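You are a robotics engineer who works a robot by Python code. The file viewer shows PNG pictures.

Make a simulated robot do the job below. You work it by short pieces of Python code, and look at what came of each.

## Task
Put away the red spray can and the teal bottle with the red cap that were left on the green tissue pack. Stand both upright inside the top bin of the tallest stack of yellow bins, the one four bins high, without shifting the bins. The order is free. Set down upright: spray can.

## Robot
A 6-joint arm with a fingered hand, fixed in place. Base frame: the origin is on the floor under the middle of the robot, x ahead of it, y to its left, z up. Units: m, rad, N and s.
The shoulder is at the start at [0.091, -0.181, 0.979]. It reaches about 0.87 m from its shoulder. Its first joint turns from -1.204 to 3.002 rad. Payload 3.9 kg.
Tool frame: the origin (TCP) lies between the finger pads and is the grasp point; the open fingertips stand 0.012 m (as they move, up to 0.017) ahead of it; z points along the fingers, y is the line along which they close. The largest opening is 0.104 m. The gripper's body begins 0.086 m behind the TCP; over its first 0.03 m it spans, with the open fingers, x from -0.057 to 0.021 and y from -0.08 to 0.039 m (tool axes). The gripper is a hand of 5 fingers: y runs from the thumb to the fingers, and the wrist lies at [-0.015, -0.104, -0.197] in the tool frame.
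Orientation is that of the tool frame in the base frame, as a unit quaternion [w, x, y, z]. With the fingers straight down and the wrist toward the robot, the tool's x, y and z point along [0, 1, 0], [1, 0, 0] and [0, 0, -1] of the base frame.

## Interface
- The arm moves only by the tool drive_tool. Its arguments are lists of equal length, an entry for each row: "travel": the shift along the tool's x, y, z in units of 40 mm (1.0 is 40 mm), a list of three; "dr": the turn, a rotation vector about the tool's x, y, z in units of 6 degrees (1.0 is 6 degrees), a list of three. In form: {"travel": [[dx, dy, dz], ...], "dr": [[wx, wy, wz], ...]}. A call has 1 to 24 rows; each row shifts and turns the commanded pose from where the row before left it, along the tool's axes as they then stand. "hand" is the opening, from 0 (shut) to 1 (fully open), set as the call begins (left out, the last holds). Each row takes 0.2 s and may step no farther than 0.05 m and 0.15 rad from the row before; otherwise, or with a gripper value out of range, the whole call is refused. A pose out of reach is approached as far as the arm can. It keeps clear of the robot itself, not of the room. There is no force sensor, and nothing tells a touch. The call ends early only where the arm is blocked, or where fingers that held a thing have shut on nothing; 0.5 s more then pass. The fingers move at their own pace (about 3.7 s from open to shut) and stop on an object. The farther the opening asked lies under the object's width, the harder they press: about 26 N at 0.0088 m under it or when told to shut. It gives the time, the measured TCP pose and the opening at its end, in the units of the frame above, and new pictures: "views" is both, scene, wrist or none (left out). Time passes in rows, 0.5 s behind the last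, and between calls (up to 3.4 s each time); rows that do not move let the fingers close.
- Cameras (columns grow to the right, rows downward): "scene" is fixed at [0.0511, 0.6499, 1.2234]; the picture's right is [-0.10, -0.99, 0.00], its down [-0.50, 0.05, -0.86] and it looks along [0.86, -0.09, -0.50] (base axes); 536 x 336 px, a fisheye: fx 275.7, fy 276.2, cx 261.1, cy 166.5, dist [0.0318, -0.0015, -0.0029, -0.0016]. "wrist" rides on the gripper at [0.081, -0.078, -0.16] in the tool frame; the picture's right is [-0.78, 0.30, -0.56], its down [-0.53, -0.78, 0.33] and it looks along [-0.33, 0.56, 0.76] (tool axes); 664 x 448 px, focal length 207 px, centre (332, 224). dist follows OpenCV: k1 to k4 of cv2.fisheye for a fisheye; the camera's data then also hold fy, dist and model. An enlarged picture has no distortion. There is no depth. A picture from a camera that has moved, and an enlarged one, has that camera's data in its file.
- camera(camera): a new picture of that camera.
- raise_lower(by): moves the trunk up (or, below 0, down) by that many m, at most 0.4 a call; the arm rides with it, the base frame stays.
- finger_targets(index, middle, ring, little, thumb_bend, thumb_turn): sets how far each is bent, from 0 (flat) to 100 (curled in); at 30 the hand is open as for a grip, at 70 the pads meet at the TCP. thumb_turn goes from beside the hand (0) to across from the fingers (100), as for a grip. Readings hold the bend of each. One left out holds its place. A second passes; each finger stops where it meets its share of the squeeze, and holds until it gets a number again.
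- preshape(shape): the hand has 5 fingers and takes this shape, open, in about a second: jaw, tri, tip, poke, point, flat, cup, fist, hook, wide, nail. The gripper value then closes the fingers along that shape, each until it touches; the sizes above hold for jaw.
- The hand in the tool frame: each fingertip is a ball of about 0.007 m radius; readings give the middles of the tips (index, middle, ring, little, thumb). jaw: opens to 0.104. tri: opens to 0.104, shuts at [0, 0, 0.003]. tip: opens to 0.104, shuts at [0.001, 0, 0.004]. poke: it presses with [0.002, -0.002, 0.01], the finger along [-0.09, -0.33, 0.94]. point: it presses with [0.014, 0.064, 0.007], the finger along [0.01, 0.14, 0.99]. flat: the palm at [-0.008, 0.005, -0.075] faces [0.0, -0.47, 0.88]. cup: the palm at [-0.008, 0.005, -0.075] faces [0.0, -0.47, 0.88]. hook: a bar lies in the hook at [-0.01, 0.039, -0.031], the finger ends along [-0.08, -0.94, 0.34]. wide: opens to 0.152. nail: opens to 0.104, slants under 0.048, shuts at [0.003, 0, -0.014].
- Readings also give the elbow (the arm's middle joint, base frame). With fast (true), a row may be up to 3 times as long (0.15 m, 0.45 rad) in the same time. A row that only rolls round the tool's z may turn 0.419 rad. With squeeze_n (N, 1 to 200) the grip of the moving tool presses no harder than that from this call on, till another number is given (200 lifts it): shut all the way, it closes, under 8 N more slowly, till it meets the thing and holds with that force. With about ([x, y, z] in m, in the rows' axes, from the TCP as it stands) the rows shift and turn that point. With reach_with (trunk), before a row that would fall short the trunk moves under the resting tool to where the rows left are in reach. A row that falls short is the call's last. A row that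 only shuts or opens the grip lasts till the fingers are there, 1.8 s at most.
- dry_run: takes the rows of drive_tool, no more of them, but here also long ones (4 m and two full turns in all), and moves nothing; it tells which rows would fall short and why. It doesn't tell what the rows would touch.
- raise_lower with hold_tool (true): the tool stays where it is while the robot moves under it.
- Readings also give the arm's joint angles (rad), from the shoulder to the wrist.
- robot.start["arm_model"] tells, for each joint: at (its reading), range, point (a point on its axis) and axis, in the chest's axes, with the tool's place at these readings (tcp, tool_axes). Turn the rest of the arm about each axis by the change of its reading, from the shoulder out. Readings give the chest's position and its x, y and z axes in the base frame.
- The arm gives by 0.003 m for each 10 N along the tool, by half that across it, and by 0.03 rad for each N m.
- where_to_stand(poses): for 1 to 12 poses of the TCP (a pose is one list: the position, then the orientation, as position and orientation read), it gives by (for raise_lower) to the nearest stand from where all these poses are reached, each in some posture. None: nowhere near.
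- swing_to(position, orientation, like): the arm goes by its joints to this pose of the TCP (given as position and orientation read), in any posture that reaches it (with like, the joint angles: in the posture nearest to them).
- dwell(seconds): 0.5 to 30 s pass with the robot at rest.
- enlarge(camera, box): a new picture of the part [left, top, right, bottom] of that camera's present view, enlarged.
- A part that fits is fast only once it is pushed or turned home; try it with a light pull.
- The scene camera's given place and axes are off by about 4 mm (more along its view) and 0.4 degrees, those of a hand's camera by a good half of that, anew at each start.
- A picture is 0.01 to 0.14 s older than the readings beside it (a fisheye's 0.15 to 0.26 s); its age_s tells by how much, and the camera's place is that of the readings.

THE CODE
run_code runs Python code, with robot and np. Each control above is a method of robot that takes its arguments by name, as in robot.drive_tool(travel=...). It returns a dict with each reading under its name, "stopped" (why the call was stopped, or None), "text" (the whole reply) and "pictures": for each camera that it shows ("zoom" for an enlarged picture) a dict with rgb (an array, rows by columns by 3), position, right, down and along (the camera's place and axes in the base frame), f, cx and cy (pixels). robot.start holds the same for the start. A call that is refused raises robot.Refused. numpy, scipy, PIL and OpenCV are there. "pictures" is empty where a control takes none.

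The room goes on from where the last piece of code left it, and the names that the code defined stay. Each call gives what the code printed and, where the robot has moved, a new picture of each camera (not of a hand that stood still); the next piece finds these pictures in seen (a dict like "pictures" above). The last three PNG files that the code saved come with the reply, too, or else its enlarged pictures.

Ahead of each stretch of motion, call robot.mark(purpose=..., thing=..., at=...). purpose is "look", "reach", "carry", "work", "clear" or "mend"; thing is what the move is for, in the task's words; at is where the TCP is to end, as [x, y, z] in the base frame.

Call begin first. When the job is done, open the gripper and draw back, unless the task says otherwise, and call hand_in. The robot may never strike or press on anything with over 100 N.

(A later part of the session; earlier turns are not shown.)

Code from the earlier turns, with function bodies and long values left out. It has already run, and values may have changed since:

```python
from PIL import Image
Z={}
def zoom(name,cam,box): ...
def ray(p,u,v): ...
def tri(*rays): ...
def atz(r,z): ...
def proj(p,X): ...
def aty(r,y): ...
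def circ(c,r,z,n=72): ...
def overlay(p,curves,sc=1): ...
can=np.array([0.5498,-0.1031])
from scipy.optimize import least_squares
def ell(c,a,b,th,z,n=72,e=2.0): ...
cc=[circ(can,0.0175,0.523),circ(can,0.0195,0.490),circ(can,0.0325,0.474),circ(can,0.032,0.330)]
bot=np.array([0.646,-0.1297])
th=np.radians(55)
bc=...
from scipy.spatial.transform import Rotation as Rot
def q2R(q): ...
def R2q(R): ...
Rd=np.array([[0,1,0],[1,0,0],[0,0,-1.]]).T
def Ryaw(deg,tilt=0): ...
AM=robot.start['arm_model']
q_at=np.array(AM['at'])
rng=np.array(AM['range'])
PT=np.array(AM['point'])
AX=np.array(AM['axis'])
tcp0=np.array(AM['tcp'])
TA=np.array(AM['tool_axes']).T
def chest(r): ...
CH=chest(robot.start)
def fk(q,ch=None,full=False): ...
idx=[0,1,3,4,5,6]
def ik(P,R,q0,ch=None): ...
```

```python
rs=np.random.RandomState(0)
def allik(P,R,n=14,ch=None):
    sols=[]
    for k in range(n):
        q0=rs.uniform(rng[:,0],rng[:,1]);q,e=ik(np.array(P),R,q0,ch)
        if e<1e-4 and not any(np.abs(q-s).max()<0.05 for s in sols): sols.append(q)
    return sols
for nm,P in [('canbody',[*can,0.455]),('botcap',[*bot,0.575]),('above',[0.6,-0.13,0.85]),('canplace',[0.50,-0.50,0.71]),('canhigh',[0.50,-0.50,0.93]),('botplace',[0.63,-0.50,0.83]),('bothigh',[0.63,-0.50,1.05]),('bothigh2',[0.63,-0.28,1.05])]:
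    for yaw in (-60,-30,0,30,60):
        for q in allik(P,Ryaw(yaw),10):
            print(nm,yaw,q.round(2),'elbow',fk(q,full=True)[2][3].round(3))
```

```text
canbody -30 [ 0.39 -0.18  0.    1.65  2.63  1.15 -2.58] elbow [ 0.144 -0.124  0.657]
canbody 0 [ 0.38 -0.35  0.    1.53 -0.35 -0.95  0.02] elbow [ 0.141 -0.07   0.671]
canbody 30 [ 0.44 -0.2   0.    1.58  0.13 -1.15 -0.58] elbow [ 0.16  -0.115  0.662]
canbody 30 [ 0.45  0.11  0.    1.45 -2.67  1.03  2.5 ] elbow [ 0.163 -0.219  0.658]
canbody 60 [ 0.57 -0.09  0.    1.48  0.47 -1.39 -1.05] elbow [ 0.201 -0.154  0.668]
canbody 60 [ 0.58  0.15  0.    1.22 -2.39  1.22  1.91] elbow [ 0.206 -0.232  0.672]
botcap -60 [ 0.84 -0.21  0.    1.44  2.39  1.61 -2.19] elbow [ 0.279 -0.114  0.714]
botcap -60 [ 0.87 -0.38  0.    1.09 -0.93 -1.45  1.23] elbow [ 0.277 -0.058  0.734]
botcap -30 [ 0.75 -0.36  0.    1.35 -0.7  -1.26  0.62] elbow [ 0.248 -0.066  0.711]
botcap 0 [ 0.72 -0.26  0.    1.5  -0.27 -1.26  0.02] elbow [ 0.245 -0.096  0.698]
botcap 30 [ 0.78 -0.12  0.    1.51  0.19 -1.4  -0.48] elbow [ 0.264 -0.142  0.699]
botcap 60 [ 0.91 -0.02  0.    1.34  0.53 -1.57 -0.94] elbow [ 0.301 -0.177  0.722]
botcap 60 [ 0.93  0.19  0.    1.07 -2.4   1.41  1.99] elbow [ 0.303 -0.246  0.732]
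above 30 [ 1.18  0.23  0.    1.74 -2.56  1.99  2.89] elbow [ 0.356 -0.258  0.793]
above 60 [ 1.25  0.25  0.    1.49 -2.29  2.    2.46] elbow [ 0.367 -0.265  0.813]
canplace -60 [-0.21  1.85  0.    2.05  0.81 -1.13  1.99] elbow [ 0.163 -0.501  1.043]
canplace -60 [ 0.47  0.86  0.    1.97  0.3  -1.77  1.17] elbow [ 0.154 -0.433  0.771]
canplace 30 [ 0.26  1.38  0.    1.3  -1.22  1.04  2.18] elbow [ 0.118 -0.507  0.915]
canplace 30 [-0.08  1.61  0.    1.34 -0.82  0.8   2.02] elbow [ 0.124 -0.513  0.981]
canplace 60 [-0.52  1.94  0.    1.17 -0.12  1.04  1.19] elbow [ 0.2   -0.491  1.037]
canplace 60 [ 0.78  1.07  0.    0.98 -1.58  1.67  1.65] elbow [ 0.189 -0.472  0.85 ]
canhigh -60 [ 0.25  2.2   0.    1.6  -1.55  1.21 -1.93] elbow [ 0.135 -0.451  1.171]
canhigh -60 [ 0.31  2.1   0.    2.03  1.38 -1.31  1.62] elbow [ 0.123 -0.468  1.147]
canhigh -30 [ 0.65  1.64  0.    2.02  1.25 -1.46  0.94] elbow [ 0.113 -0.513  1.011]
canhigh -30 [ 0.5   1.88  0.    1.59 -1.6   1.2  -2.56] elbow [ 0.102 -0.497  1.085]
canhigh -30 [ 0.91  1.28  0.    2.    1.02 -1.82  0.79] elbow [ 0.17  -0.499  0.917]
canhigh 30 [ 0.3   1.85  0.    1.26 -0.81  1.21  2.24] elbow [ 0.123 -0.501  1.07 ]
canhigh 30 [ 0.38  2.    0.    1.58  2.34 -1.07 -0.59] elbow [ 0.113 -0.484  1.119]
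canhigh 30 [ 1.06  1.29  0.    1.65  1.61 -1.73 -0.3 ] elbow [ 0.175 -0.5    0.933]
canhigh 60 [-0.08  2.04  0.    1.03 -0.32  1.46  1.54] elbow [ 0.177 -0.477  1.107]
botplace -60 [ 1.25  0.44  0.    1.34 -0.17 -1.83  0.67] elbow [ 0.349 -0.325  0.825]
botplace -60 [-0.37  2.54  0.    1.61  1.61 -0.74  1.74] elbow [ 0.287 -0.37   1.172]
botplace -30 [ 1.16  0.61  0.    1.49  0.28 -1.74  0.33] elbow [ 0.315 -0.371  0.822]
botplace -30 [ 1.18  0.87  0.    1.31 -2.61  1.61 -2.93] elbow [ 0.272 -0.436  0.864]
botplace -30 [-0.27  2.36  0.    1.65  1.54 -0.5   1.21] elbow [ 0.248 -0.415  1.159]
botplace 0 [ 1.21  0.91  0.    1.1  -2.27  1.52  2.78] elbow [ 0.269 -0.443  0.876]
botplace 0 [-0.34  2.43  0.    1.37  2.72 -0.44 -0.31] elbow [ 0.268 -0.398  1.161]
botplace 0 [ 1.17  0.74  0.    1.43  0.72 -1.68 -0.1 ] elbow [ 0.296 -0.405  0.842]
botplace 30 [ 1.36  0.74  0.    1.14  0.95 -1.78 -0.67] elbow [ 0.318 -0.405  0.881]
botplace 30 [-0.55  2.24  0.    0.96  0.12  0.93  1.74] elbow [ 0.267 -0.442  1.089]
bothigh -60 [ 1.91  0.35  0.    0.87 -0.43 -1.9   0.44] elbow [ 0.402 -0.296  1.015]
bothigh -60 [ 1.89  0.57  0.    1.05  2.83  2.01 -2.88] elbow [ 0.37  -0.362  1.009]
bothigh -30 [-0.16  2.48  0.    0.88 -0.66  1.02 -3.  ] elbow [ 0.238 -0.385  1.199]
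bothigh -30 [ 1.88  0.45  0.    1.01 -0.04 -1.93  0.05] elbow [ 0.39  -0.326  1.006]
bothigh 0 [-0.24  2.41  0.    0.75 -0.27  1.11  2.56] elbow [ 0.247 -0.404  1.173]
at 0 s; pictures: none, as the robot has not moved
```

```python
qd=np.array([0.72,-0.26,0,1.5,-0.27,-1.26,0.02])
handpts=np.array([[x,y,z] for x in(-0.058,0.024) for y in(-0.068,0.074) for z in(-0.06,0.011)]+[[0.1,-0.078,-0.15],[-0.058,-0.08,-0.12],[0.024,-0.08,-0.12]])
def boxdist(X,lo=np.array([0.33,-0.625,0]),hi=np.array([0.75,-0.39,0.768])):
    d=np.maximum(np.maximum(lo-X,X-hi),0);return np.linalg.norm(d,axis=-1)
for z,yaw in [(0.70,0),(0.78,0),(0.82,0),(0.78,20)]:
    q1,e=ik(np.array([*bot,z]),Ryaw(yaw),qd);print('target',z,yaw,q1.round(2),e)
    for s_ in np.linspace(0,1,11):
        q=q_at+(q1-q_at)*s_;p,R,pts=fk(q,full=True)
        print('  ',round(s_,1),p.round(3),'zax',R[:,2].round(2),'elbow',pts[3].round(2),'clear',boxdist(p+handpts@R.T).min().round(3))
```

```text
target 0.7 0 [ 0.89 -0.31  0.    1.67 -0.31 -1.6  -0.03] 1.0844763387634113e-09
   0.0 [ 0.548 -0.262  0.858] zax [ 0. -0. -1.] elbow [ 0.2  -0.38  1.23] clear 0.105
   0.1 [ 0.575 -0.316  0.891] zax [ 0.18 -0.02 -0.98] elbow [ 0.16 -0.45  1.17] clear 0.102
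   0.2 [ 0.591 -0.374  0.908] zax [ 0.33 -0.06 -0.94] elbow [ 0.14 -0.49  1.1 ] clear 0.11
   0.3 [ 0.599 -0.429  0.905] zax [ 0.43 -0.12 -0.9 ] elbow [ 0.12 -0.51  1.01] clear 0.096
   0.4 [ 0.603 -0.47   0.88 ] zax [ 0.46 -0.17 -0.87] elbow [ 0.12 -0.51  0.92] clear 0.068
   0.5 [ 0.608 -0.488  0.837] zax [ 0.45 -0.2  -0.87] elbow [ 0.14 -0.48  0.84] clear 0.025
   0.6 [ 0.617 -0.476  0.785] zax [ 0.4 -0.2 -0.9] elbow [ 0.17 -0.42  0.77] clear 0.0
   0.7 [ 0.63  -0.43   0.734] zax [ 0.31 -0.17 -0.94] elbow [ 0.21 -0.35  0.72] clear 0.0
   0.8 [ 0.644 -0.351  0.697] zax [ 0.21 -0.11 -0.97] elbow [ 0.24 -0.27  0.7 ] clear 0.0
   0.9 [ 0.652 -0.248  0.684] zax [ 0.1  -0.04 -0.99] elbow [ 0.27 -0.17  0.7 ] clear 0.072
   1.0 [ 0.646 -0.13   0.7  ] zax [-0. -0. -1.] elbow [ 0.29 -0.08  0.73] clear 0.202
target 0.78 0 [ 1.05 -0.32  0.    1.7  -0.32 -1.79 -0.04] 5.706496552988938e-14
   0.0 [ 0.548 -0.262  0.858] zax [ 0. -0. -1.] elbow [ 0.2  -0.38  1.23] clear 0.105
   0.1 [ 0.575 -0.319  0.897] zax [ 0.19 -0.04 -0.98] elbow [ 0.16 -0.45  1.17] clear 0.108
   0.2 [ 0.59  -0.38   0.921] zax [ 0.35 -0.09 -0.93] elbow [ 0.13 -0.49  1.1 ] clear 0.122
   0.3 [ 0.597 -0.436  0.925] zax [ 0.44 -0.15 -0.88] elbow [ 0.12 -0.51  1.01] clear 0.113
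   0.4 [ 0.601 -0.477  0.906] zax [ 0.47 -0.21 -0.86] elbow [ 0.13 -0.51  0.92] clear 0.092
   0.5 [ 0.607 -0.494  0.87 ] zax [ 0.46 -0.24 -0.86] elbow [ 0.15 -0.48  0.84] clear 0.056
   0.6 [ 0.618 -0.48   0.824] zax [ 0.4  -0.23 -0.89] elbow [ 0.19 -0.42  0.77] clear 0.014
   0.7 [ 0.635 -0.431  0.782] zax [ 0.31 -0.18 -0.93] elbow [ 0.24 -0.35  0.73] clear 0.0
   0.8 [ 0.65  -0.351  0.756] zax [ 0.21 -0.1  -0.97] elbow [ 0.28 -0.26  0.72] clear 0.0
   0.9 [ 0.657 -0.246  0.754] zax [ 0.1  -0.04 -0.99] elbow [ 0.31 -0.17  0.73] clear 0.073
   1.0 [ 0.646 -0.13   0.78 ] zax [-0. -0. -1.] elbow [ 0.32 -0.08  0.77] clear 0.202
target 0.82 0 [ 1.15 -0.31  0.    1.7  -0.32 -1.87 -0.04] 4.5301363288143485e-12
   0.0 [ 0.548 -0.262  0.858] zax [ 0. -0. -1.] elbow [ 0.2  -0.38  1.23] clear 0.105
   0.1 [ 0.576 -0.321  0.901] zax [ 0.2  -0.04 -0.98] elbow [ 0.16 -0.45  1.17] clear 0.112
   0.2 [ 0.591 -0.384  0.93 ] zax [ 0.36 -0.1  -0.93] elbow [ 0.13 -0.49  1.1 ] clear 0.129
   0.3 [ 0.597 -0.441  0.937] zax [ 0.45 -0.17 -0.88] elbow [ 0.12 -0.51  1.01] clear 0.125
   0.4 [ 0.6   -0.484  0.921] zax [ 0.48 -0.22 -0.85] elbow [ 0.13 -0.51  0.92] clear 0.106
   0.5 [ 0.606 -0.501  0.887] zax [ 0.46 -0.25 -0.85] elbow [ 0.16 -0.48  0.84] clear 0.073
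   0.6 [ 0.619 -0.486  0.845] zax [ 0.4  -0.23 -0.89] elbow [ 0.2  -0.42  0.78] clear 0.035
   0.7 [ 0.637 -0.435  0.807] zax [ 0.31 -0.18 -0.93] elbow [ 0.25 -0.35  0.74] clear 0.003
   0.8 [ 0.654 -0.352  0.786] zax [ 0.21 -0.1  -0.97] elbow [ 0.3  -0.26  0.73] clear 0.004
   0.9 [ 0.661 -0.246  0.789] zax [ 0.1  -0.03 -0.99] elbow [ 0.33 -0.17  0.75] clear 0.074
   1.0 [ 0.646 -0.13   0.82 ] zax [-0. -0. -1.] elbow [ 0.34 -0.08  0.79] clear 0.206
target 0.78 20 [ 1.07 -0.2   0.    1.73  0.01 -1.87 -0.25] 2.0252810213057432e-14
   0.0 [ 0.548 -0.262  0.858] zax [ 0. -0. -1.] elbow [ 0.2  -0.38  1.23] clear 0.105
   0.1 [ 0.572 -0.32   0.896] zax [ 0.17 -0.05 -0.98] elbow [ 0.16 -0.44  1.17] clear 0.108
   0.2 [ 0.585 -0.381  0.917] zax [ 0.31 -0.1  -0.95] elbow [ 0.13 -0.49  1.1 ] clear 0.12
   0.3 [ 0.589 -0.434  0.919] zax [ 0.38 -0.16 -0.91] elbow [ 0.12 -0.51  1.02] clear 0.111
   0.4 [ 0.592 -0.473  0.899] zax [ 0.4  -0.2  -0.89] elbow [ 0.13 -0.51  0.93] clear 0.089
   0.5 [ 0.598 -0.487  0.863] zax [ 0.38 -0.21 -0.9 ] elbow [ 0.15 -0.48  0.86] clear 0.054
   0.6 [ 0.61 -0.47  0.82] zax [ 0.32 -0.19 -0.93] elbow [ 0.19 -0.44  0.79] clear 0.015
   0.7 [ 0.627 -0.421  0.78 ] zax [ 0.24 -0.14 -0.96] elbow [ 0.23 -0.37  0.75] clear 0.0
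   0.8 [ 0.644 -0.343  0.757] zax [ 0.16 -0.07 -0.98] elbow [ 0.28 -0.29  0.73] clear 0.0
   0.9 [ 0.654 -0.242  0.756] zax [ 0.07 -0.02 -1.  ] elbow [ 0.32 -0.2   0.74] clear 0.083
   1.0 [ 0.646 -0.13   0.78 ] zax [ 0. -0. -1.] elbow [ 0.34 -0.12  0.76] clear 0.183
at 0 s; pictures: none, as the robot has not moved
```

```python
def margin(q): return np.minimum(q[idx]-rng[idx,0],rng[idx,1]-q[idx]).min()
keys=[('can',[*can,0.464],0),('can',[*can,0.464],15),('bot',[*bot,0.58],0),('botup',[0.646,-0.14,0.83],0),('bothi2',[0.65,-0.30,1.05],0),('bothi',[0.65,-0.5,1.05],-20),('botpl',[0.65,-0.5,0.83],-20),('canhi2',[0.56,-0.3,0.94],0),('canhi',[0.52,-0.5,0.94],-15),('canpl',[0.51,-0.5,0.715],-15)]
for h in (0.12,0.16,0.2):
  for dx in (0,-0.06):
    ch=(CH[0]+np.array([dx,0,h]),CH[1]);print('h',h,'dx',dx)
    q=qd
    for nm,P,yaw in keys:
        q_,e=ik(np.array(P),Ryaw(yaw),qd,ch);print('   ',nm,yaw,q_.round(2),round(e,4),round(margin(q_),2))
```

```text
h 0.12 dx 0
    can 0 [ 0.45 -0.25  0.    1.06 -0.41 -0.58  0.22] 0.0 0.15
    can 15 [ 0.47 -0.2   0.    1.13 -0.04 -0.66 -0.27] 0.0 0.2
    bot 0 [ 0.69 -0.21  0.    1.18 -0.26 -0.91  0.1 ] 0.0 0.19
    botup 0 [ 0.91 -0.28  0.    1.69 -0.28 -1.63 -0.03] 0.0 0.12
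    bothi2 0 [ 1.42  0.21  0.    1.58  0.21 -2.01  0.  ] 0.018 0.0
    bothi -20 [ 1.52  0.55  0.    1.25  0.26 -1.83  0.05] 0.0 0.18
    botpl -20 [ 0.97  0.6   0.    1.37  0.39 -1.42  0.2 ] 0.0 0.58
    canhi2 0 [ 0.91  0.43  0.    2.14  0.49 -2.01  0.26] 0.0091 0.0
    canhi -15 [ 0.45  1.47  0.    1.94  1.14 -1.24  0.67] 0.0146 0.57
    canpl -15 [ 0.15  1.01  0.    1.8   0.66 -0.96  0.56] 0.0 0.72
h 0.12 dx -0.06
    can 0 [ 0.68 -0.21  0.    0.73 -0.45 -0.49  0.35] 0.0 0.19
    can 15 [ 0.7  -0.18  0.    0.8  -0.03 -0.56 -0.23] 0.0 0.23
    bot 0 [ 0.92 -0.17  0.    0.79 -0.25 -0.77  0.18] 0.0 0.23
    botup 0 [ 1.06 -0.22  0.    1.41 -0.22 -1.51  0.03] 0.0 0.18
    bothi2 0 [ 1.55  0.16  0.    1.29  0.14 -1.88 -0.05] 0.0 0.13
    bothi -20 [ 1.74  0.44  0.    0.81  0.1  -1.59 -0.03] 0.0 0.41
    botpl -20 [ 1.23  0.47  0.    0.98  0.25 -1.29  0.07] 0.0 0.72
    canhi2 0 [ 1.08  0.26  0.    1.86  0.28 -1.96  0.08] 0.0 0.05
    canhi -15 [ 0.9   0.91  0.    1.74  0.75 -1.65  0.33] 0.0 0.36
    canpl -15 [ 0.5   0.75  0.    1.58  0.57 -1.13  0.29] 0.0 0.87
h 0.16 dx 0
    can 0 [ 0.53 -0.22  0.    0.79 -0.53 -0.4   0.4 ] 0.0 0.19
    can 15 [ 0.54 -0.18  0.    0.89 -0.02 -0.49 -0.26] 0.0 0.22
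    bot 0 [ 0.71 -0.19  0.    1.01 -0.27 -0.76  0.15] 0.0 0.21
    botup 0 [ 0.84 -0.27  0.    1.66 -0.27 -1.53 -0.02] 0.0 0.13
    bothi2 0 [ 1.31  0.22  0.    1.66  0.23 -2.01  0.02] 0.0032 0.0
    bothi -20 [ 1.39  0.57  0.    1.32  0.32 -1.78  0.1 ] 0.0 0.23
    botpl -20 [ 0.92  0.58  0.    1.33  0.38 -1.33  0.2 ] 0.0 0.68
    canhi2 0 [ 0.83  0.38  0.    2.13  0.4  -1.95  0.21] 0.0 0.05
    canhi -15 [ 0.33  1.46  0.    1.94  1.08 -1.14  0.71] 0.0162 0.58
    canpl -15 [ 0.2   0.87  0.    1.7   0.6  -0.94  0.46] 0.0 0.81
h 0.16 dx -0.06
    can 0 [ 0.89 -0.12  0.    0.09 -1.42 -0.12  1.41] 0.0 0.06
    can 15 [ 0.9  -0.16  0.    0.29 -0.   -0.25 -0.21] 0.0 0.24
    bot 0 [ 1.   -0.16  0.    0.5  -0.3  -0.56  0.26] 0.0 0.24
    botup 0 [ 1.   -0.21  0.    1.37 -0.22 -1.42  0.04] 0.0 0.19
    bothi2 0 [ 1.45  0.17  0.    1.35  0.15 -1.84 -0.04] 0.0 0.17
    bothi -20 [ 1.61  0.46  0.    0.9   0.15 -1.57  0.  ] 0.0 0.43
    botpl -20 [ 1.19  0.46  0.    0.92  0.25 -1.19  0.07] 0.0 0.81
    canhi2 0 [ 0.98  0.27  0.    1.87  0.28 -1.87  0.08] 0.0 0.14
    canhi -15 [ 0.79  0.92  0.    1.74  0.75 -1.54  0.35] 0.0 0.47
    canpl -15 [ 0.5   0.68  0.    1.48  0.53 -1.05  0.24] 0.0 0.95
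h 0.2 dx 0
    can 0 [ 0.7  -0.09  0.    0.26 -1.71 -0.09  1.68] 0.0 0.22
    can 15 [ 0.7  -0.16  0.    0.47 -0.   -0.23 -0.25] 0.0 0.24
    bot 0 [ 0.76 -0.17  0.    0.78 -0.31 -0.59  0.22] 0.0 0.23
    botup 0 [ 0.78 -0.26  0.    1.6  -0.26 -1.42 -0.01] 0.0 0.14
    bothi2 0 [ 1.21  0.22  0.    1.7   0.23 -1.95  0.03] 0.0 0.06
    bothi -20 [ 1.28  0.59  0.    1.37  0.36 -1.72  0.13] 0.0 0.29
    botpl -20 [ 0.88  0.55  0.    1.26  0.36 -1.23  0.19] 0.0 0.78
    canhi2 0 [ 0.73  0.37  0.    2.11  0.37 -1.84  0.19] 0.0 0.17
    canhi -15 [ 0.2   1.45  0.    1.93  1.   -1.02  0.75] 0.0136 0.58
    canpl -15 [ 0.24  0.77  0.    1.6   0.55 -0.89  0.36] 0.0 0.92
h 0.2 dx -0.06
    can 0 [ 0.91  0.    0.    0.11 -2.86  0.04  2.86] 0.0283 0.0
    can 15 [ 0.91 -0.15  0.    0.19  0.12 -0.15 -0.33] 0.0289 0.16
    bot 0 [ 1.12 -0.14  0.    0.1  -0.52 -0.29  0.52] 0.0129 0.07
    botup 0 [ 0.96 -0.21  0.    1.32 -0.21 -1.32  0.05] 0.0 0.2
    bothi2 0 [ 1.35  0.17  0.    1.39  0.16 -1.78 -0.03] 0.0 0.22
    bothi -20 [ 1.5   0.47  0.    0.97  0.19 -1.53  0.03] 0.0 0.47
    botpl -20 [ 1.17  0.44  0.    0.83  0.25 -1.08  0.06] 0.0 0.8
    canhi2 0 [ 0.89  0.26  0.    1.85  0.27 -1.77  0.07] 0.0 0.24
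    canhi -15 [ 0.7   0.9   0.    1.73  0.72 -1.44  0.36] 0.0 0.56
    canpl -15 [ 0.51  0.62  0.    1.37  0.5  -0.96  0.18] 0.0 1.02
at 0 s; pictures: none, as the robot has not moved
```

```python
robot.mark(purpose='reach',thing='teal bottle with the red cap',at=[0.646,-0.13,0.58])
r=robot.raise_lower(by=0.14);print(r['text'])
last=r;CH=chest(r)
print(fk(np.array(r['joint angles']),full=True))
```

```text
t: 2.3
position: [0.5392, -0.2656, 1.0401]
orientation: [0.032, 0.706, 0.707, 0.03]
finger_gap: 0.1039
shape: jaw
bend: [30.0, 30.0, 30.0, 30.0, 30.0, 97.0]
fingertips: [[0.006, 0.0573, 0.0031], [-0.0116, 0.0589, 0.0039], [-0.0279, 0.0594, 0.0], [-0.0427, 0.0576, -0.0191], [0.0006, -0.0593, 0.0016]]
joint angles: [-0.206, 2.571, 0.0, 2.182, 1.028, -0.318, 1.621]
elbow: [0.1594, -0.3612, 1.3927]
trunk travel left (down, up): [-0.247, 0.21]
chest position: [0.003, -0.0041, 1.1426]
chest axes: [[0.993, 0.0004, -0.1179], [0.0, 1.0, 0.0031], [0.1179, -0.0031, 0.993]]
the hand was carried 0.012 m aside
(array([ 0.5353, -0.263 ,  1.0443]), array([[-0.0022,  0.996 ,  0.089 ],
       [ 1.    ,  0.0027, -0.0051],
       [-0.0053,  0.089 , -0.996 ]]), array([[ 0.0398, -0.1128,  1.1386],
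       [ 0.0398, -0.1825,  1.1386],
       [ 0.0661, -0.2361,  1.2179],
       [ 0.156 , -0.3614,  1.3934],
       [ 0.2394, -0.3445,  1.338 ],
       [ 0.4138, -0.2773,  1.2315],
       [ 0.4507, -0.2774,  1.1908]]))
at 2 s; pictures: scene, wrist
```

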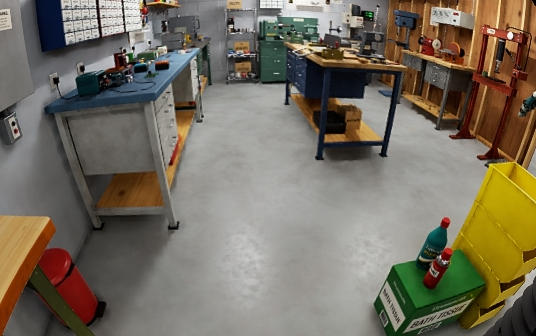

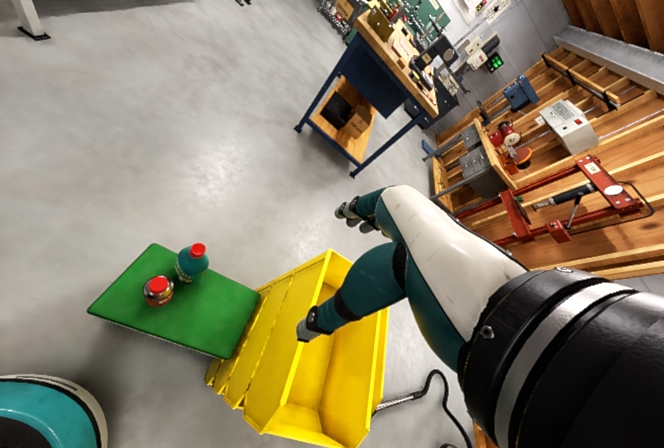

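```python
zoom('w1_bin','wrist',[200,240,400,448]);zoom('w1_obj','wrist',[130,235,220,315]);zoom('w1_bin2','wrist',[250,350,390,448])
for z,yaw in [(0.80,10),(0.86,10),(0.92,10)]:
    q1,e=ik(np.array([*bot,z]),Ryaw(yaw),qd);print('target',z,yaw,q1.round(2),e)
    qa=np.array(last['joint angles']);pa=fk(qa)[0];pb=fk(q1)[0]
    for s_ in np.linspace(0,1,11):
        q=qa+(q1-qa)*s_;p,R,pts=fk(q,full=True)
        u=np.clip((p-pa)@(pb-pa)/((pb-pa)@(pb-pa)),0,1)
        print('  ',round(s_,1),p.round(3),'elbow',pts[3].round(2),'clear',boxdist(p+handpts@R.T).min().round(3),'dev',np.linalg.norm(p-pa-u*(pb-pa)).round(3))
```

```text
w1_bin 2.15 times; it has an f, cx and cy of its own {'position': array([ 0.448 , -0.1845,  1.1926]), 'right': array([ 0.249 , -0.7741,  0.582 ]), 'down': array([-0.7434, -0.5379, -0.3975]), 'along': array([ 0.6208, -0.3336, -0.7095]), 'f': np.float64(446.6), 'cx': np.float64(400.9), 'cy': np.float64(-34.5), 'age_s': np.float64(0.043), 'rgb': (448, 664, 3)}
w1_obj 5.60 times; it has an f, cx and cy of its own {'position': array([ 0.448 , -0.1845,  1.1926]), 'right': array([ 0.249 , -0.7741,  0.582 ]), 'down': array([-0.7434, -0.5379, -0.3975]), 'along': array([ 0.6208, -0.3336, -0.7095]), 'f': np.float64(1161.1), 'cx': np.float64(1211.2), 'cy': np.float64(-61.6), 'age_s': np.float64(0.043), 'rgb': (448, 664, 3)}
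w1_bin2 4.57 times; it has an f, cx and cy of its own {'position': array([ 0.448 , -0.1845,  1.1926]), 'right': array([ 0.249 , -0.7741,  0.582 ]), 'down': array([-0.7434, -0.5379, -0.3975]), 'along': array([ 0.6208, -0.3336, -0.7095]), 'f': np.float64(947.9), 'cx': np.float64(386.9), 'cy': np.float64(-576.0), 'age_s': np.float64(0.043), 'rgb': (448, 664, 3)}
target 0.8 10 [ 0.75 -0.2   0.    1.39 -0.09 -1.39 -0.12] 1.5899803264770756e-09
   0.0 [ 0.535 -0.263  1.044] elbow [ 0.16 -0.36  1.39] clear 0.269 dev 0.0
   0.1 [ 0.56  -0.334  1.089] elbow [ 0.12 -0.43  1.35] clear 0.293 dev 0.088
   0.2 [ 0.569 -0.412  1.111] elbow [ 0.09 -0.48  1.28] clear 0.303 dev 0.166
   0.3 [ 0.568 -0.484  1.104] elbow [ 0.07 -0.51  1.19] clear 0.291 dev 0.231
   0.4 [ 0.564 -0.539  1.067] elbow [ 0.07 -0.51  1.1 ] clear 0.252 dev 0.278
   0.5 [ 0.565 -0.563  1.005] elbow [ 0.09 -0.49  1.02] clear 0.192 dev 0.304
   0.6 [ 0.576 -0.549  0.932] elbow [ 0.12 -0.44  0.95] clear 0.123 dev 0.311
   0.7 [ 0.596 -0.493  0.861] elbow [ 0.16 -0.38  0.9 ] clear 0.06 dev 0.292
   0.8 [ 0.621 -0.398  0.809] elbow [ 0.2  -0.3   0.87] clear 0.019 dev 0.233
   0.9 [ 0.641 -0.272  0.787] elbow [ 0.23 -0.21  0.87] clear 0.056 dev 0.133
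   1.0 [ 0.646 -0.13   0.8  ] elbow [ 0.26 -0.12  0.9 ] clear 0.193 dev 0.0
target 0.86 10 [ 0.83 -0.21  0.    1.46 -0.1  -1.53 -0.12] 6.516625901525513e-08
   0.0 [ 0.535 -0.263  1.044] elbow [ 0.16 -0.36  1.39] clear 0.269 dev 0.0
   0.1 [ 0.558 -0.335  1.091] elbow [ 0.12 -0.43  1.35] clear 0.296 dev 0.089
   0.2 [ 0.566 -0.412  1.115] elbow [ 0.09 -0.48  1.28] clear 0.307 dev 0.168
   0.3 [ 0.564 -0.483  1.111] elbow [ 0.07 -0.51  1.19] clear 0.297 dev 0.231
   0.4 [ 0.561 -0.535  1.078] elbow [ 0.07 -0.51  1.1 ] clear 0.262 dev 0.275
   0.5 [ 0.564 -0.557  1.022] elbow [ 0.09 -0.49  1.02] clear 0.208 dev 0.296
   0.6 [ 0.577 -0.541  0.955] elbow [ 0.13 -0.44  0.95] clear 0.147 dev 0.295
   0.7 [ 0.599 -0.484  0.894] elbow [ 0.17 -0.38  0.9 ] clear 0.092 dev 0.274
   0.8 [ 0.625 -0.39   0.852] elbow [ 0.22 -0.3   0.88] clear 0.061 dev 0.22
   0.9 [ 0.644 -0.267  0.839] elbow [ 0.25 -0.21  0.89] clear 0.089 dev 0.126
   1.0 [ 0.646 -0.13   0.86 ] elbow [ 0.27 -0.11  0.91] clear 0.208 dev 0.0
target 0.92 10 [ 0.93 -0.21  0.    1.49 -0.11 -1.67 -0.11] 1.5431026691157625e-13
   0.0 [ 0.535 -0.263  1.044] elbow [ 0.16 -0.36  1.39] clear 0.269 dev 0.0
   0.1 [ 0.558 -0.337  1.095] elbow [ 0.11 -0.43  1.35] clear 0.3 dev 0.092
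   0.2 [ 0.564 -0.415  1.123] elbow [ 0.08 -0.48  1.28] clear 0.314 dev 0.174
   0.3 [ 0.561 -0.486  1.123] elbow [ 0.07 -0.51  1.19] clear 0.309 dev 0.238
   0.4 [ 0.558 -0.537  1.094] elbow [ 0.07 -0.51  1.11] clear 0.278 dev 0.279
   0.5 [ 0.561 -0.558  1.042] elbow [ 0.1  -0.49  1.02] clear 0.228 dev 0.296
   0.6 [ 0.577 -0.54   0.981] elbow [ 0.14 -0.44  0.96] clear 0.173 dev 0.287
   0.7 [ 0.602 -0.481  0.927] elbow [ 0.19 -0.38  0.91] clear 0.126 dev 0.256
   0.8 [ 0.63  -0.386  0.894] elbow [ 0.24 -0.29  0.9 ] clear 0.103 dev 0.207
   0.9 [ 0.649 -0.264  0.891] elbow [ 0.28 -0.2   0.91] clear 0.13 dev 0.12
   1.0 [ 0.646 -0.13   0.92 ] elbow [ 0.3  -0.11  0.94] clear 0.238 dev 0.0
at 2 s; pictures: w1_bin.png, w1_obj.png, w1_bin2.png
```

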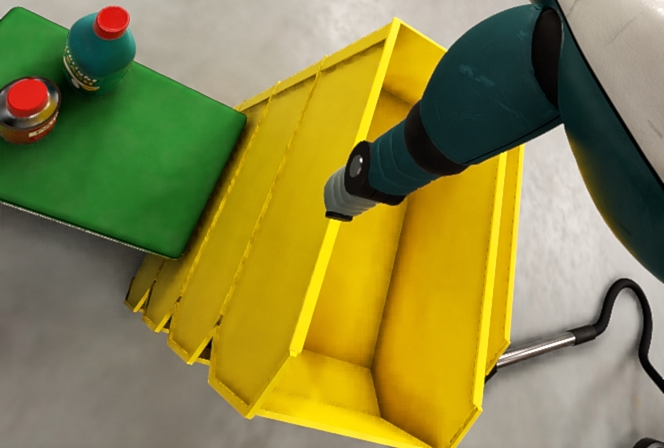

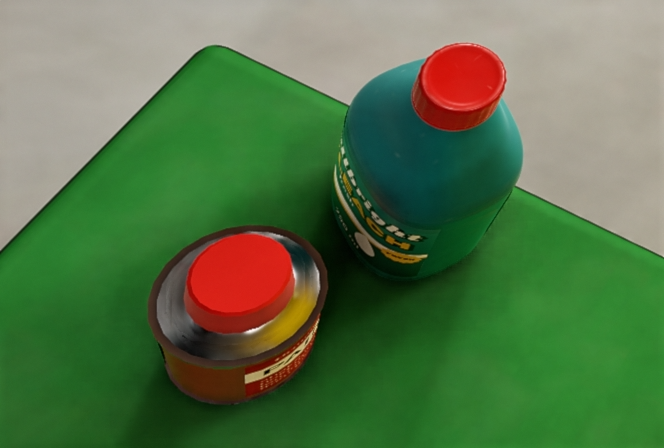

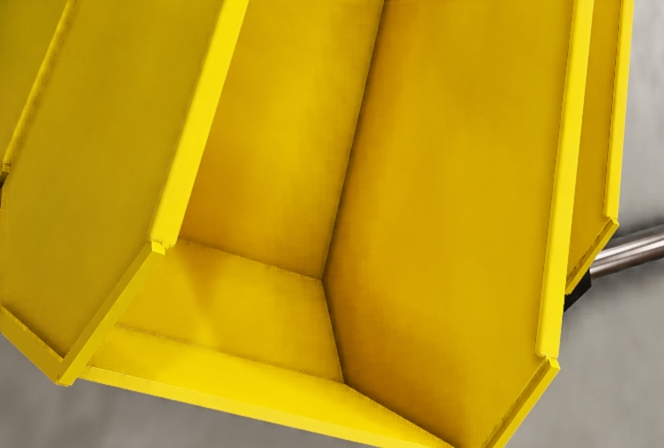

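```python
def atx(r,x):
    o,d=r;return o+d*(x-o[0])/d[0]
print('floor corner',tri(ray(Z['w1_bin2'],323,280),ray(Z['w_b3'],124,360)))
print('rim near front',tri(ray(Z['w1_bin2'],161,245),ray(Z['w_b3'],59,420),ray(Z['s_b3'],422,240)))
print('other stack rim front',atx(ray(Z['w1_bin2'],613,220),0.417))
for uv in [(548,357),(560,360),(537,352),(574,0),(594,0),(224,0),(249,0),(150,237),(175,243)]:
    print('rim',uv,atz(ray(Z['w1_bin2'],*uv),0.7655))
for uv in [(395,18),(444,47)]: print('back rim',atz(ray(Z['w1_bin'],*uv),0.7655))
for z in (0.578,0.585,0.592):
    print(z,[atz(ray(Z['w1_bin2'],*uv),z)[:2] for uv in [(323,280),(385,0),(180,239)]],[atz(ray(Z['w1_bin'],*uv),z)[:2] for uv in [(383,88),(412,105)]])
print('can',tri(ray(Z['s_obj'],327,240),ray(Z['w_obj'],234.5,271),ray(Z['w1_obj'],239,274)))
print('bot',tri(ray(Z['s_obj'],292,67),ray(Z['w_obj'],438,94),ray(Z['w1_obj'],464,77)))
```

```text
floor corner (array([ 0.41  , -0.6175,  0.5674]), [1.5963577050866224e-05, 1.5963577050945926e-05])
rim near front (array([ 0.4185, -0.405 ,  0.763 ]), [0.0009396718530452858, 0.0018742315451754704, 0.001015533573164478])
other stack rim front [0.417  0.3532 1.694 ]
rim (548, 357) [ 0.4188 -0.6085  0.7655]
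rim (560, 360) [ 0.4189 -0.6161  0.7655]
rim (537, 352) [ 0.4193 -0.6015  0.7655]
rim (574, 0) [ 0.5595 -0.5999  0.7655]
rim (594, 0) [ 0.5638 -0.6146  0.7655]
rim (224, 0) [ 0.4993 -0.3988  0.7655]
rim (249, 0) [ 0.5028 -0.4104  0.7655]
rim (150, 237) [ 0.4198 -0.3993  0.7655]
rim (175, 243) [ 0.4201 -0.4102  0.7655]
back rim [ 0.7444 -0.4006  0.7655]
back rim [ 0.7476 -0.4825  0.7655]
0.578 [array([ 0.4107, -0.6102]), array([ 0.5568, -0.6098]), array([ 0.4101, -0.5116])] [array([ 0.7451, -0.5131]), array([ 0.7442, -0.5753])]
0.585 [array([ 0.4111, -0.6053]), array([ 0.5556, -0.6049]), array([ 0.4105, -0.5079])] [array([ 0.7417, -0.5094]), array([ 0.7408, -0.5708])]
0.592 [array([ 0.4115, -0.6005]), array([ 0.5543, -0.6001]), array([ 0.4109, -0.5042])] [array([ 0.7383, -0.5056]), array([ 0.7374, -0.5664])]
can (array([ 0.5494, -0.1032,  0.5244]), [0.0011415455869373823, 0.00032953602944767125, 0.0008320876401277108])
bot (array([ 0.6462, -0.1307,  0.5912]), [0.002030810181521244, 0.0013955390354511905, 0.0007050009764890419])
at 2 s; pictures: none, as the robot has not moved
```

```python
zoom('s1_a','scene',[470,150,536,290]);zoom('s1_b','scene',[530,200,536,290])
for z in (0.39,0.578,0.7655): print(z,atz(ray(Z['w1_bin2'],613,220),z),atz(ray(Z['w1_bin2'],628,0),z))
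```

```text
s1_a 2.36 times; it has an f, cx and cy of its own {'position': array([0.0511, 0.6499, 1.2234]), 'right': array([-0.1018, -0.9948,  0.    ]), 'down': array([-0.502 ,  0.0514, -0.8633]), 'along': array([ 0.8589, -0.0879, -0.5046]), 'f': np.float64(649.7), 'cx': np.float64(-566.2), 'cy': np.float64(57.1), 'age_s': np.float64(0.178), 'rgb': (536, 536, 3)}
s1_b 3.47 times; it has an f, cx and cy of its own {'position': array([0.0511, 0.6499, 1.2234]), 'right': array([-0.1018, -0.9948,  0.    ]), 'down': array([-0.502 ,  0.0514, -0.8633]), 'along': array([ 0.8589, -0.0879, -0.5046]), 'f': np.float64(956.1), 'cx': np.float64(-1194.4), 'cy': np.float64(-168.6), 'age_s': np.float64(0.178), 'rgb': (536, 536, 3)}
0.39 [ 0.4976 -1.0452  0.39  ] [ 0.6803 -1.0414  0.39  ]
0.578 [ 0.486  -0.8436  0.578 ] [ 0.6259 -0.8407  0.578 ]
0.7655 [ 0.4744 -0.6425  0.7655] [ 0.5716 -0.6405  0.7655]
at 2 s; pictures: s1_a.png, s1_b.png
```

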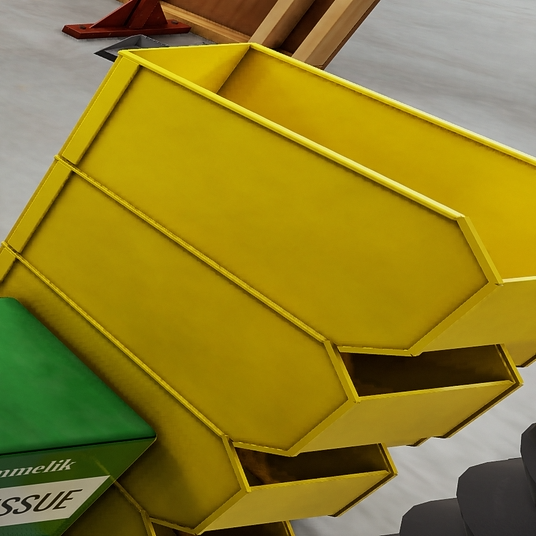

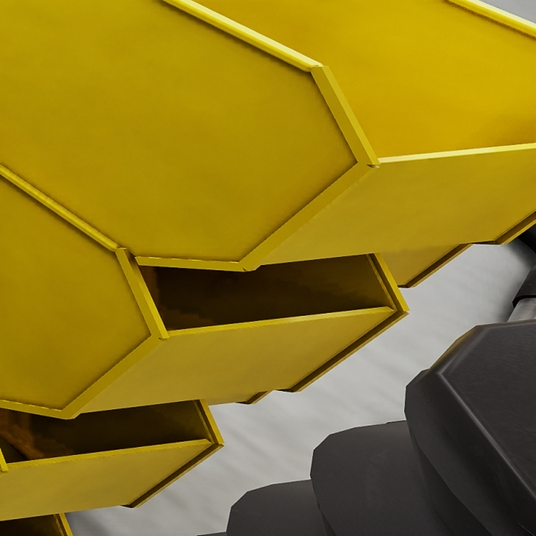

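```python
P1=np.array([0.644,-0.13,0.90]);R1=Ryaw(10)
q1,e=ik(P1,R1,qd);print(q1,e)
try:
    r=robot.swing_to(position=P1.tolist(),orientation=R2q(R1),like=q1.tolist());print(r['text'],r['stopped']);last=r;CH=chest(r)
except robot.Refused as ex: print('refused',ex)
```

```text
[ 0.8932 -0.2128  0.      1.4901 -0.1062 -1.6292 -0.1173] 7.184115434578225e-13
t: 9.5
position: [0.6433, -0.1303, 0.8982]
orientation: [0.0, 0.643, 0.766, 0.0]
finger_gap: 0.1039
shape: jaw
bend: [30.0, 30.0, 30.0, 30.0, 30.0, 97.0]
fingertips: [[0.006, 0.0573, 0.0031], [-0.0116, 0.0589, 0.0039], [-0.0279, 0.0594, 0.0], [-0.0427, 0.0576, -0.0191], [0.0006, -0.0593, 0.0016]]
joint angles: [0.89, -0.216, 0.0, 1.506, -0.112, -1.639, -0.119]
elbow: [0.2876, -0.1099, 0.9259]
trunk travel left (down, up): [-0.247, 0.21]
chest position: [0.0037, -0.0024, 1.142]
chest axes: [[0.993, 0.0002, -0.1185], [0.0, 1.0, 0.0015], [0.1185, -0.0015, 0.993]] None
at 10 s; pictures: scene, wrist
```

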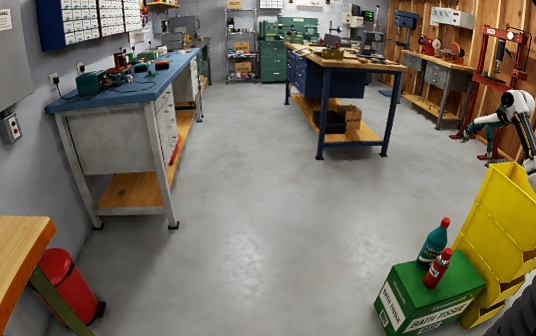

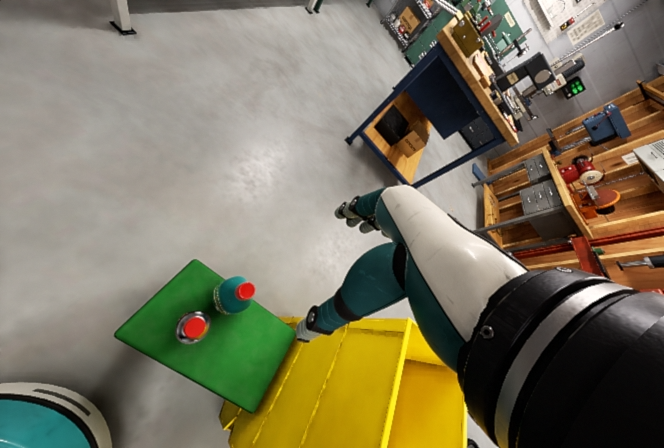

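```python
zoom('w2_obj','wrist',[170,270,265,350])
cmdP,cmdR=P1.copy(),R1.copy()
def rows_from(poses,P0=None,R0=None):
    P=cmdP if P0 is None else P0;R=cmdR if R0 is None else R0
    tr=[];dr=[]
    for Pn,Rn in poses:
        tr.append((R.T@(Pn-P)/0.04).tolist());dr.append((Rot.from_matrix(R.T@Rn).as_rotvec()/np.radians(6)).tolist());P,R=Pn,Rn
    return tr,dr
def ease(n):
    t=np.arange(1,n+1)/n;return 0.5-0.5*np.cos(np.pi*t)
def line(P,R,n,P0=None,R0=None):
    P0=cmdP if P0 is None else P0;R0=cmdR if R0 is None else R0
    w=Rot.from_matrix(R0.T@R).as_rotvec()
    return [(P0+(np.array(P)-P0)*s,R0@Rot.from_rotvec(w*s).as_matrix()) for s in ease(n)]
def dry(poses):
    tr,dr=rows_from(poses);r=robot.dry_run(travel=tr,dr=dr);print('dry:',r['text']);return r
def go(poses,**kw):
    global cmdP,cmdR,last,CH
    tr,dr=rows_from(poses);r=robot.drive_tool(travel=tr,dr=dr,**kw)
    cmdP,cmdR=poses[-1][0].copy(),poses[-1][1].copy();last=r;CH=chest(r)
    print(r['text'],'\nstopped',r['stopped'],'cmd',cmdP,'err',np.array(r['position'])-cmdP);return r
path=line([0.645,-0.1305,0.635],R1,10)
dry(path+line([0.645,-0.1305,0.578],R1,4,path[-1][0],R1))
r=robot.preshape(shape='tri');print(r['text'])
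r=go(path,hand=0.62)
```

```text
w2_obj 5.60 times; it has an f, cx and cy of its own {'position': array([ 0.5543, -0.0639,  1.0583]), 'right': array([ 0.4248, -0.7154,  0.5547]), 'down': array([-0.6743, -0.6589, -0.3332]), 'along': array([ 0.6039, -0.2326, -0.7624]), 'f': np.float64(1161.1), 'cx': np.float64(973.2), 'cy': np.float64(-257.6), 'age_s': np.float64(0.043), 'rgb': (448, 664, 3)}
dry: every row is in reach
fingertips at the last pose, as now bent (base frame): [[0.701, -0.114, 0.575], [0.705, -0.131, 0.574], [0.708, -0.148, 0.578], [0.708, -0.163, 0.597], [0.587, -0.141, 0.576]]
t: 10.4
position: [0.6433, -0.1304, 0.8985]
orientation: [0.0, 0.643, 0.766, 0.0]
finger_gap: 0.1021
shape: tri
bend: [31.0, 30.0, 92.0, 93.0, 30.0, 97.0]
fingertips: [[0.0087, 0.0583, 0.003], [-0.0091, 0.0588, 0.0045], [-0.0257, -0.0085, -0.0498], [-0.0371, -0.0104, -0.0559], [-0.0002, -0.0596, 0.0016]]
joint angles: [0.89, -0.216, 0.0, 1.506, -0.112, -1.639, -0.119]
elbow: [0.2876, -0.1099, 0.9259]
trunk travel left (down, up): [-0.247, 0.21]
chest position: [0.0037, -0.0024, 1.142]
chest axes: [[0.993, 0.0002, -0.1185], [0.0, 1.0, 0.0015], [0.1185, -0.0015, 0.993]]
t: 12.9
position: [0.6436, -0.1309, 0.6361]
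orientation: [0.0, 0.643, 0.766, 0.0]
finger_gap: 0.0644
shape: tri
bend: [45.0, 45.0, 95.0, 96.0, 45.0, 99.0]
fingertips: [[0.009, 0.0383, 0.0044], [-0.0089, 0.0395, 0.0036], [-0.0249, -0.0068, -0.0562], [-0.0374, -0.0079, -0.0603], [-0.0004, -0.0405, 0.0032]]
joint angles: [0.663, -0.155, 0.0, 0.997, -0.066, -0.906, -0.113]
elbow: [0.2351, -0.1284, 0.8741]
joints allow a turn about the tool's z of: [1.222, -0.873]
trunk travel left (down, up): [-0.247, 0.21]
chest position: [0.0035, -0.0025, 1.1421]
chest axes: [[0.993, 0.0002, -0.1183], [0.0, 1.0, 0.0016], [0.1183, -0.0016, 0.993]] 
stopped None cmd [ 0.645  -0.1305  0.635 ] err [-0.0014 -0.0004  0.0011]
at 13 s; pictures: scene, wrist, w2_obj.png
```

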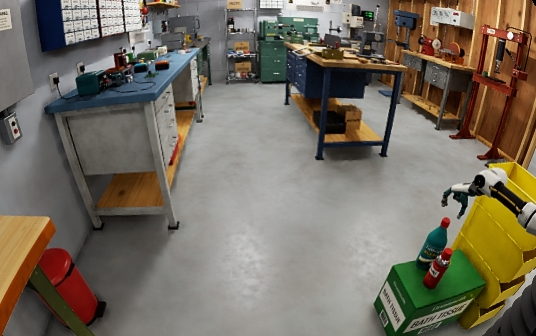

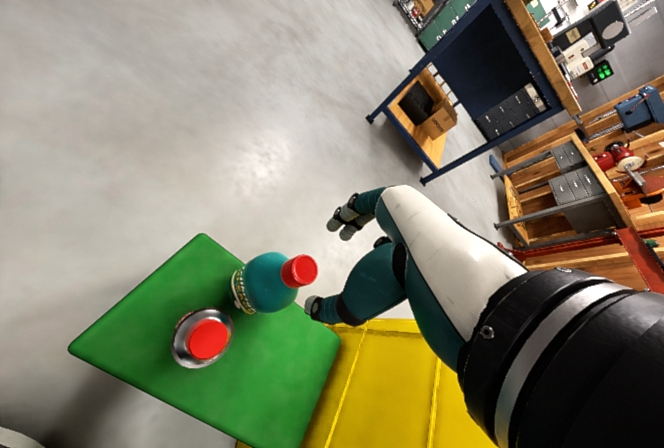

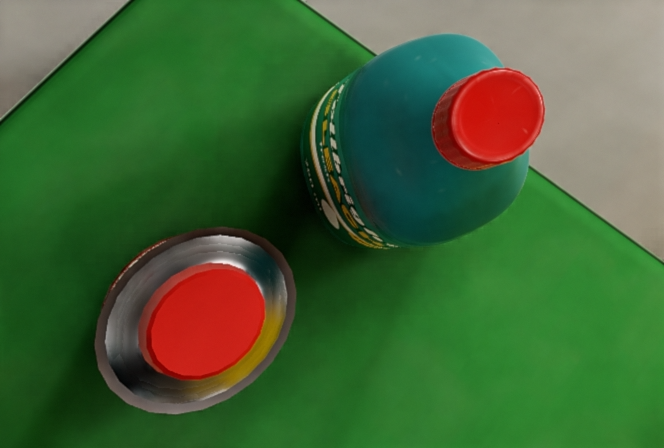

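```python
zoom('w3_cap','wrist',[265,240,335,305]);zoom('w3_can','wrist',[160,300,245,375]);zoom('s3','scene',[425,180,480,245])
bot=np.array([0.6462,-0.1307])
bc=[circ(bot,0.0165,0.590),circ(bot,0.0175,0.566)]
Image.fromarray(np.hstack([overlay(Z['w3_cap'],bc),overlay(Z['w3_can'],cc)])).save('a.png')
def tipsW(r): return np.array(r['position'])+np.array(r['fingertips'])@q2R(r['orientation']).T
def balls(r,p,ids=(0,1,4)):
    out=[]
    for i in ids:
        c=tipsW(r)[i];d=c-p['position'];d/=np.linalg.norm(d);a=np.cross(d,[0,0,1]);a/=np.linalg.norm(a);b=np.cross(d,a);t=np.linspace(0,2*np.pi,30)
        out.append(c+0.007*(np.outer(np.cos(t),a)+np.outer(np.sin(t),b)))
    return out
Image.fromarray(overlay(Z['s3'],bc+balls(last,Z['s3']))).save('b.png')
Image.fromarray(Z['w3_cap']['rgb']).save('c.png')
```

```text
w3_cap 6.89 times; it has an f, cx and cy of its own {'position': array([ 0.5546, -0.0661,  0.7942]), 'right': array([ 0.4258, -0.7137,  0.5563]), 'down': array([-0.6733, -0.6606, -0.332 ]), 'along': array([ 0.6045, -0.2332, -0.7618]), 'f': np.float64(1429.1), 'cx': np.float64(552.6), 'cy': np.float64(-110.3), 'age_s': np.float64(0.042), 'rgb': (448, 664, 3)}
w3_can 5.97 times; it has an f, cx and cy of its own {'position': array([ 0.5546, -0.0661,  0.7942]), 'right': array([ 0.4258, -0.7137,  0.5563]), 'down': array([-0.6733, -0.6606, -0.332 ]), 'along': array([ 0.6045, -0.2332, -0.7618]), 'f': np.float64(1238.5), 'cx': np.float64(1105.5), 'cy': np.float64(-454.0), 'age_s': np.float64(0.042), 'rgb': (448, 664, 3)}
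s3 5.47 times; it has an f, cx and cy of its own {'position': array([0.0511, 0.6499, 1.2234]), 'right': array([-0.1018, -0.9948,  0.    ]), 'down': array([-0.502 ,  0.0514, -0.8633]), 'along': array([ 0.8589, -0.0879, -0.5046]), 'f': np.float64(1508.1), 'cx': np.float64(-1007.4), 'cy': np.float64(-50.1), 'age_s': np.float64(0.178), 'rgb': (536, 536, 3)}
at 13 s; pictures: a.png, b.png, c.png
```

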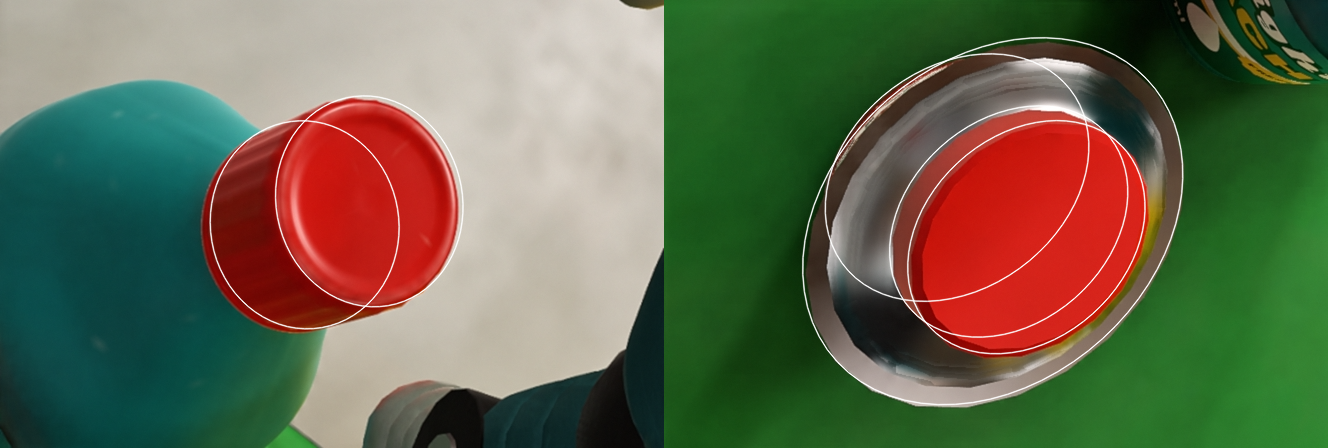

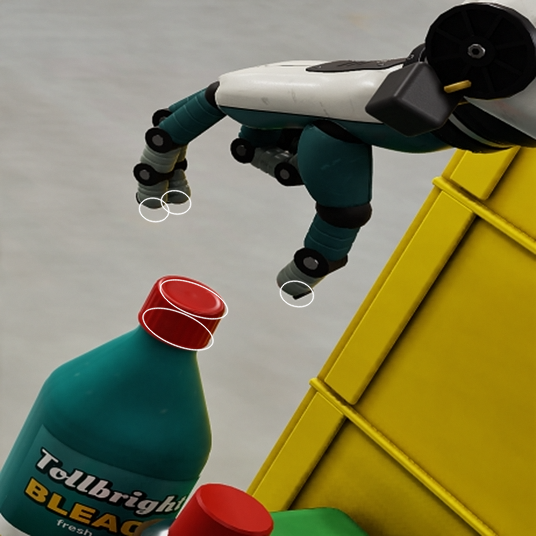

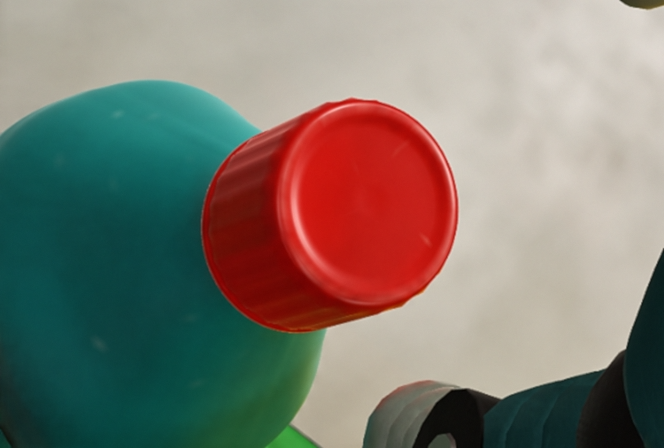

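```python
bot=np.array([0.6457,-0.1302])
Pg=np.array([0.647,-0.1298,0.576])
r=go(line(Pg,R1,5))
hold=lambda n:[(cmdP.copy(),cmdR.copy())]*n
r=go(hold(1),hand=0.0)
zoom('w4','wrist',[275,185,385,295]);zoom('s4','scene',[415,195,475,265])
```

```text
t: 14.3
position: [0.6453, -0.1288, 0.5753]
orientation: [0.0, 0.643, 0.766, 0.0]
finger_gap: 0.0644
shape: tri
bend: [45.0, 45.0, 95.0, 96.0, 45.0, 99.0]
fingertips: [[0.009, 0.0383, 0.0044], [-0.0089, 0.0395, 0.0036], [-0.0249, -0.0068, -0.0562], [-0.0374, -0.0079, -0.0603], [-0.0004, -0.0405, 0.0032]]
joint angles: [0.742, -0.14, 0.0, 0.661, -0.059, -0.646, -0.094]
elbow: [0.2586, -0.1358, 0.8896]
joints allow a turn about the tool's z of: [0.698, -0.349]
trunk travel left (down, up): [-0.247, 0.21]
chest position: [0.0036, -0.0025, 1.1421]
chest axes: [[0.993, 0.0002, -0.1183], [0.0, 1.0, 0.0016], [0.1183, -0.0016, 0.993]] 
stopped None cmd [ 0.647  -0.1298  0.576 ] err [-0.0017  0.001  -0.0007]
t: 16.5
position: [0.6452, -0.1287, 0.5749]
orientation: [0.0, 0.643, 0.766, 0.0]
finger_gap: 0.023
shape: tri
bend: [60.0, 60.0, 99.0, 99.0, 59.0, 100.0]
fingertips: [[0.0093, 0.0189, 0.004], [-0.0102, 0.0204, 0.0044], [-0.0253, -0.0075, -0.061], [-0.0358, -0.0086, -0.0656], [-0.0013, -0.0224, 0.0035]]
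joint angles: [0.742, -0.138, 0.0, 0.66, -0.058, -0.646, -0.098]
elbow: [0.2586, -0.1358, 0.8896]
joints allow a turn about the tool's z of: [0.698, -0.349]
trunk travel left (down, up): [-0.247, 0.21]
chest position: [0.0036, -0.0025, 1.1421]
chest axes: [[0.993, 0.0002, -0.1184], [0.0, 1.0, 0.0015], [0.1184, -0.0015, 0.993]] 
stopped None cmd [ 0.647  -0.1298  0.576 ] err [-0.0018  0.0011 -0.0011]
w4 4.07 times; it has an f, cx and cy of its own {'position': array([ 0.5549, -0.0635,  0.7338]), 'right': array([ 0.4259, -0.7134,  0.5565]), 'down': array([-0.6711, -0.6615, -0.3345]), 'along': array([ 0.6068, -0.2311, -0.7605]), 'f': np.float64(844.5), 'cx': np.float64(340.1), 'cy': np.float64(158.8), 'age_s': np.float64(0.049), 'rgb': (448, 664, 3)}
s4 5.01 times; it has an f, cx and cy of its own {'position': array([0.0511, 0.6499, 1.2234]), 'right': array([-0.1018, -0.9948,  0.    ]), 'down': array([-0.502 ,  0.0514, -0.8633]), 'along': array([ 0.8589, -0.0879, -0.5046]), 'f': np.float64(1382.3), 'cx': np.float64(-856.9), 'cy': np.float64(-131.5), 'age_s': np.float64(0.185), 'rgb': (536, 536, 3)}
at 16 s; pictures: scene, wrist, w4.png, s4.png
```

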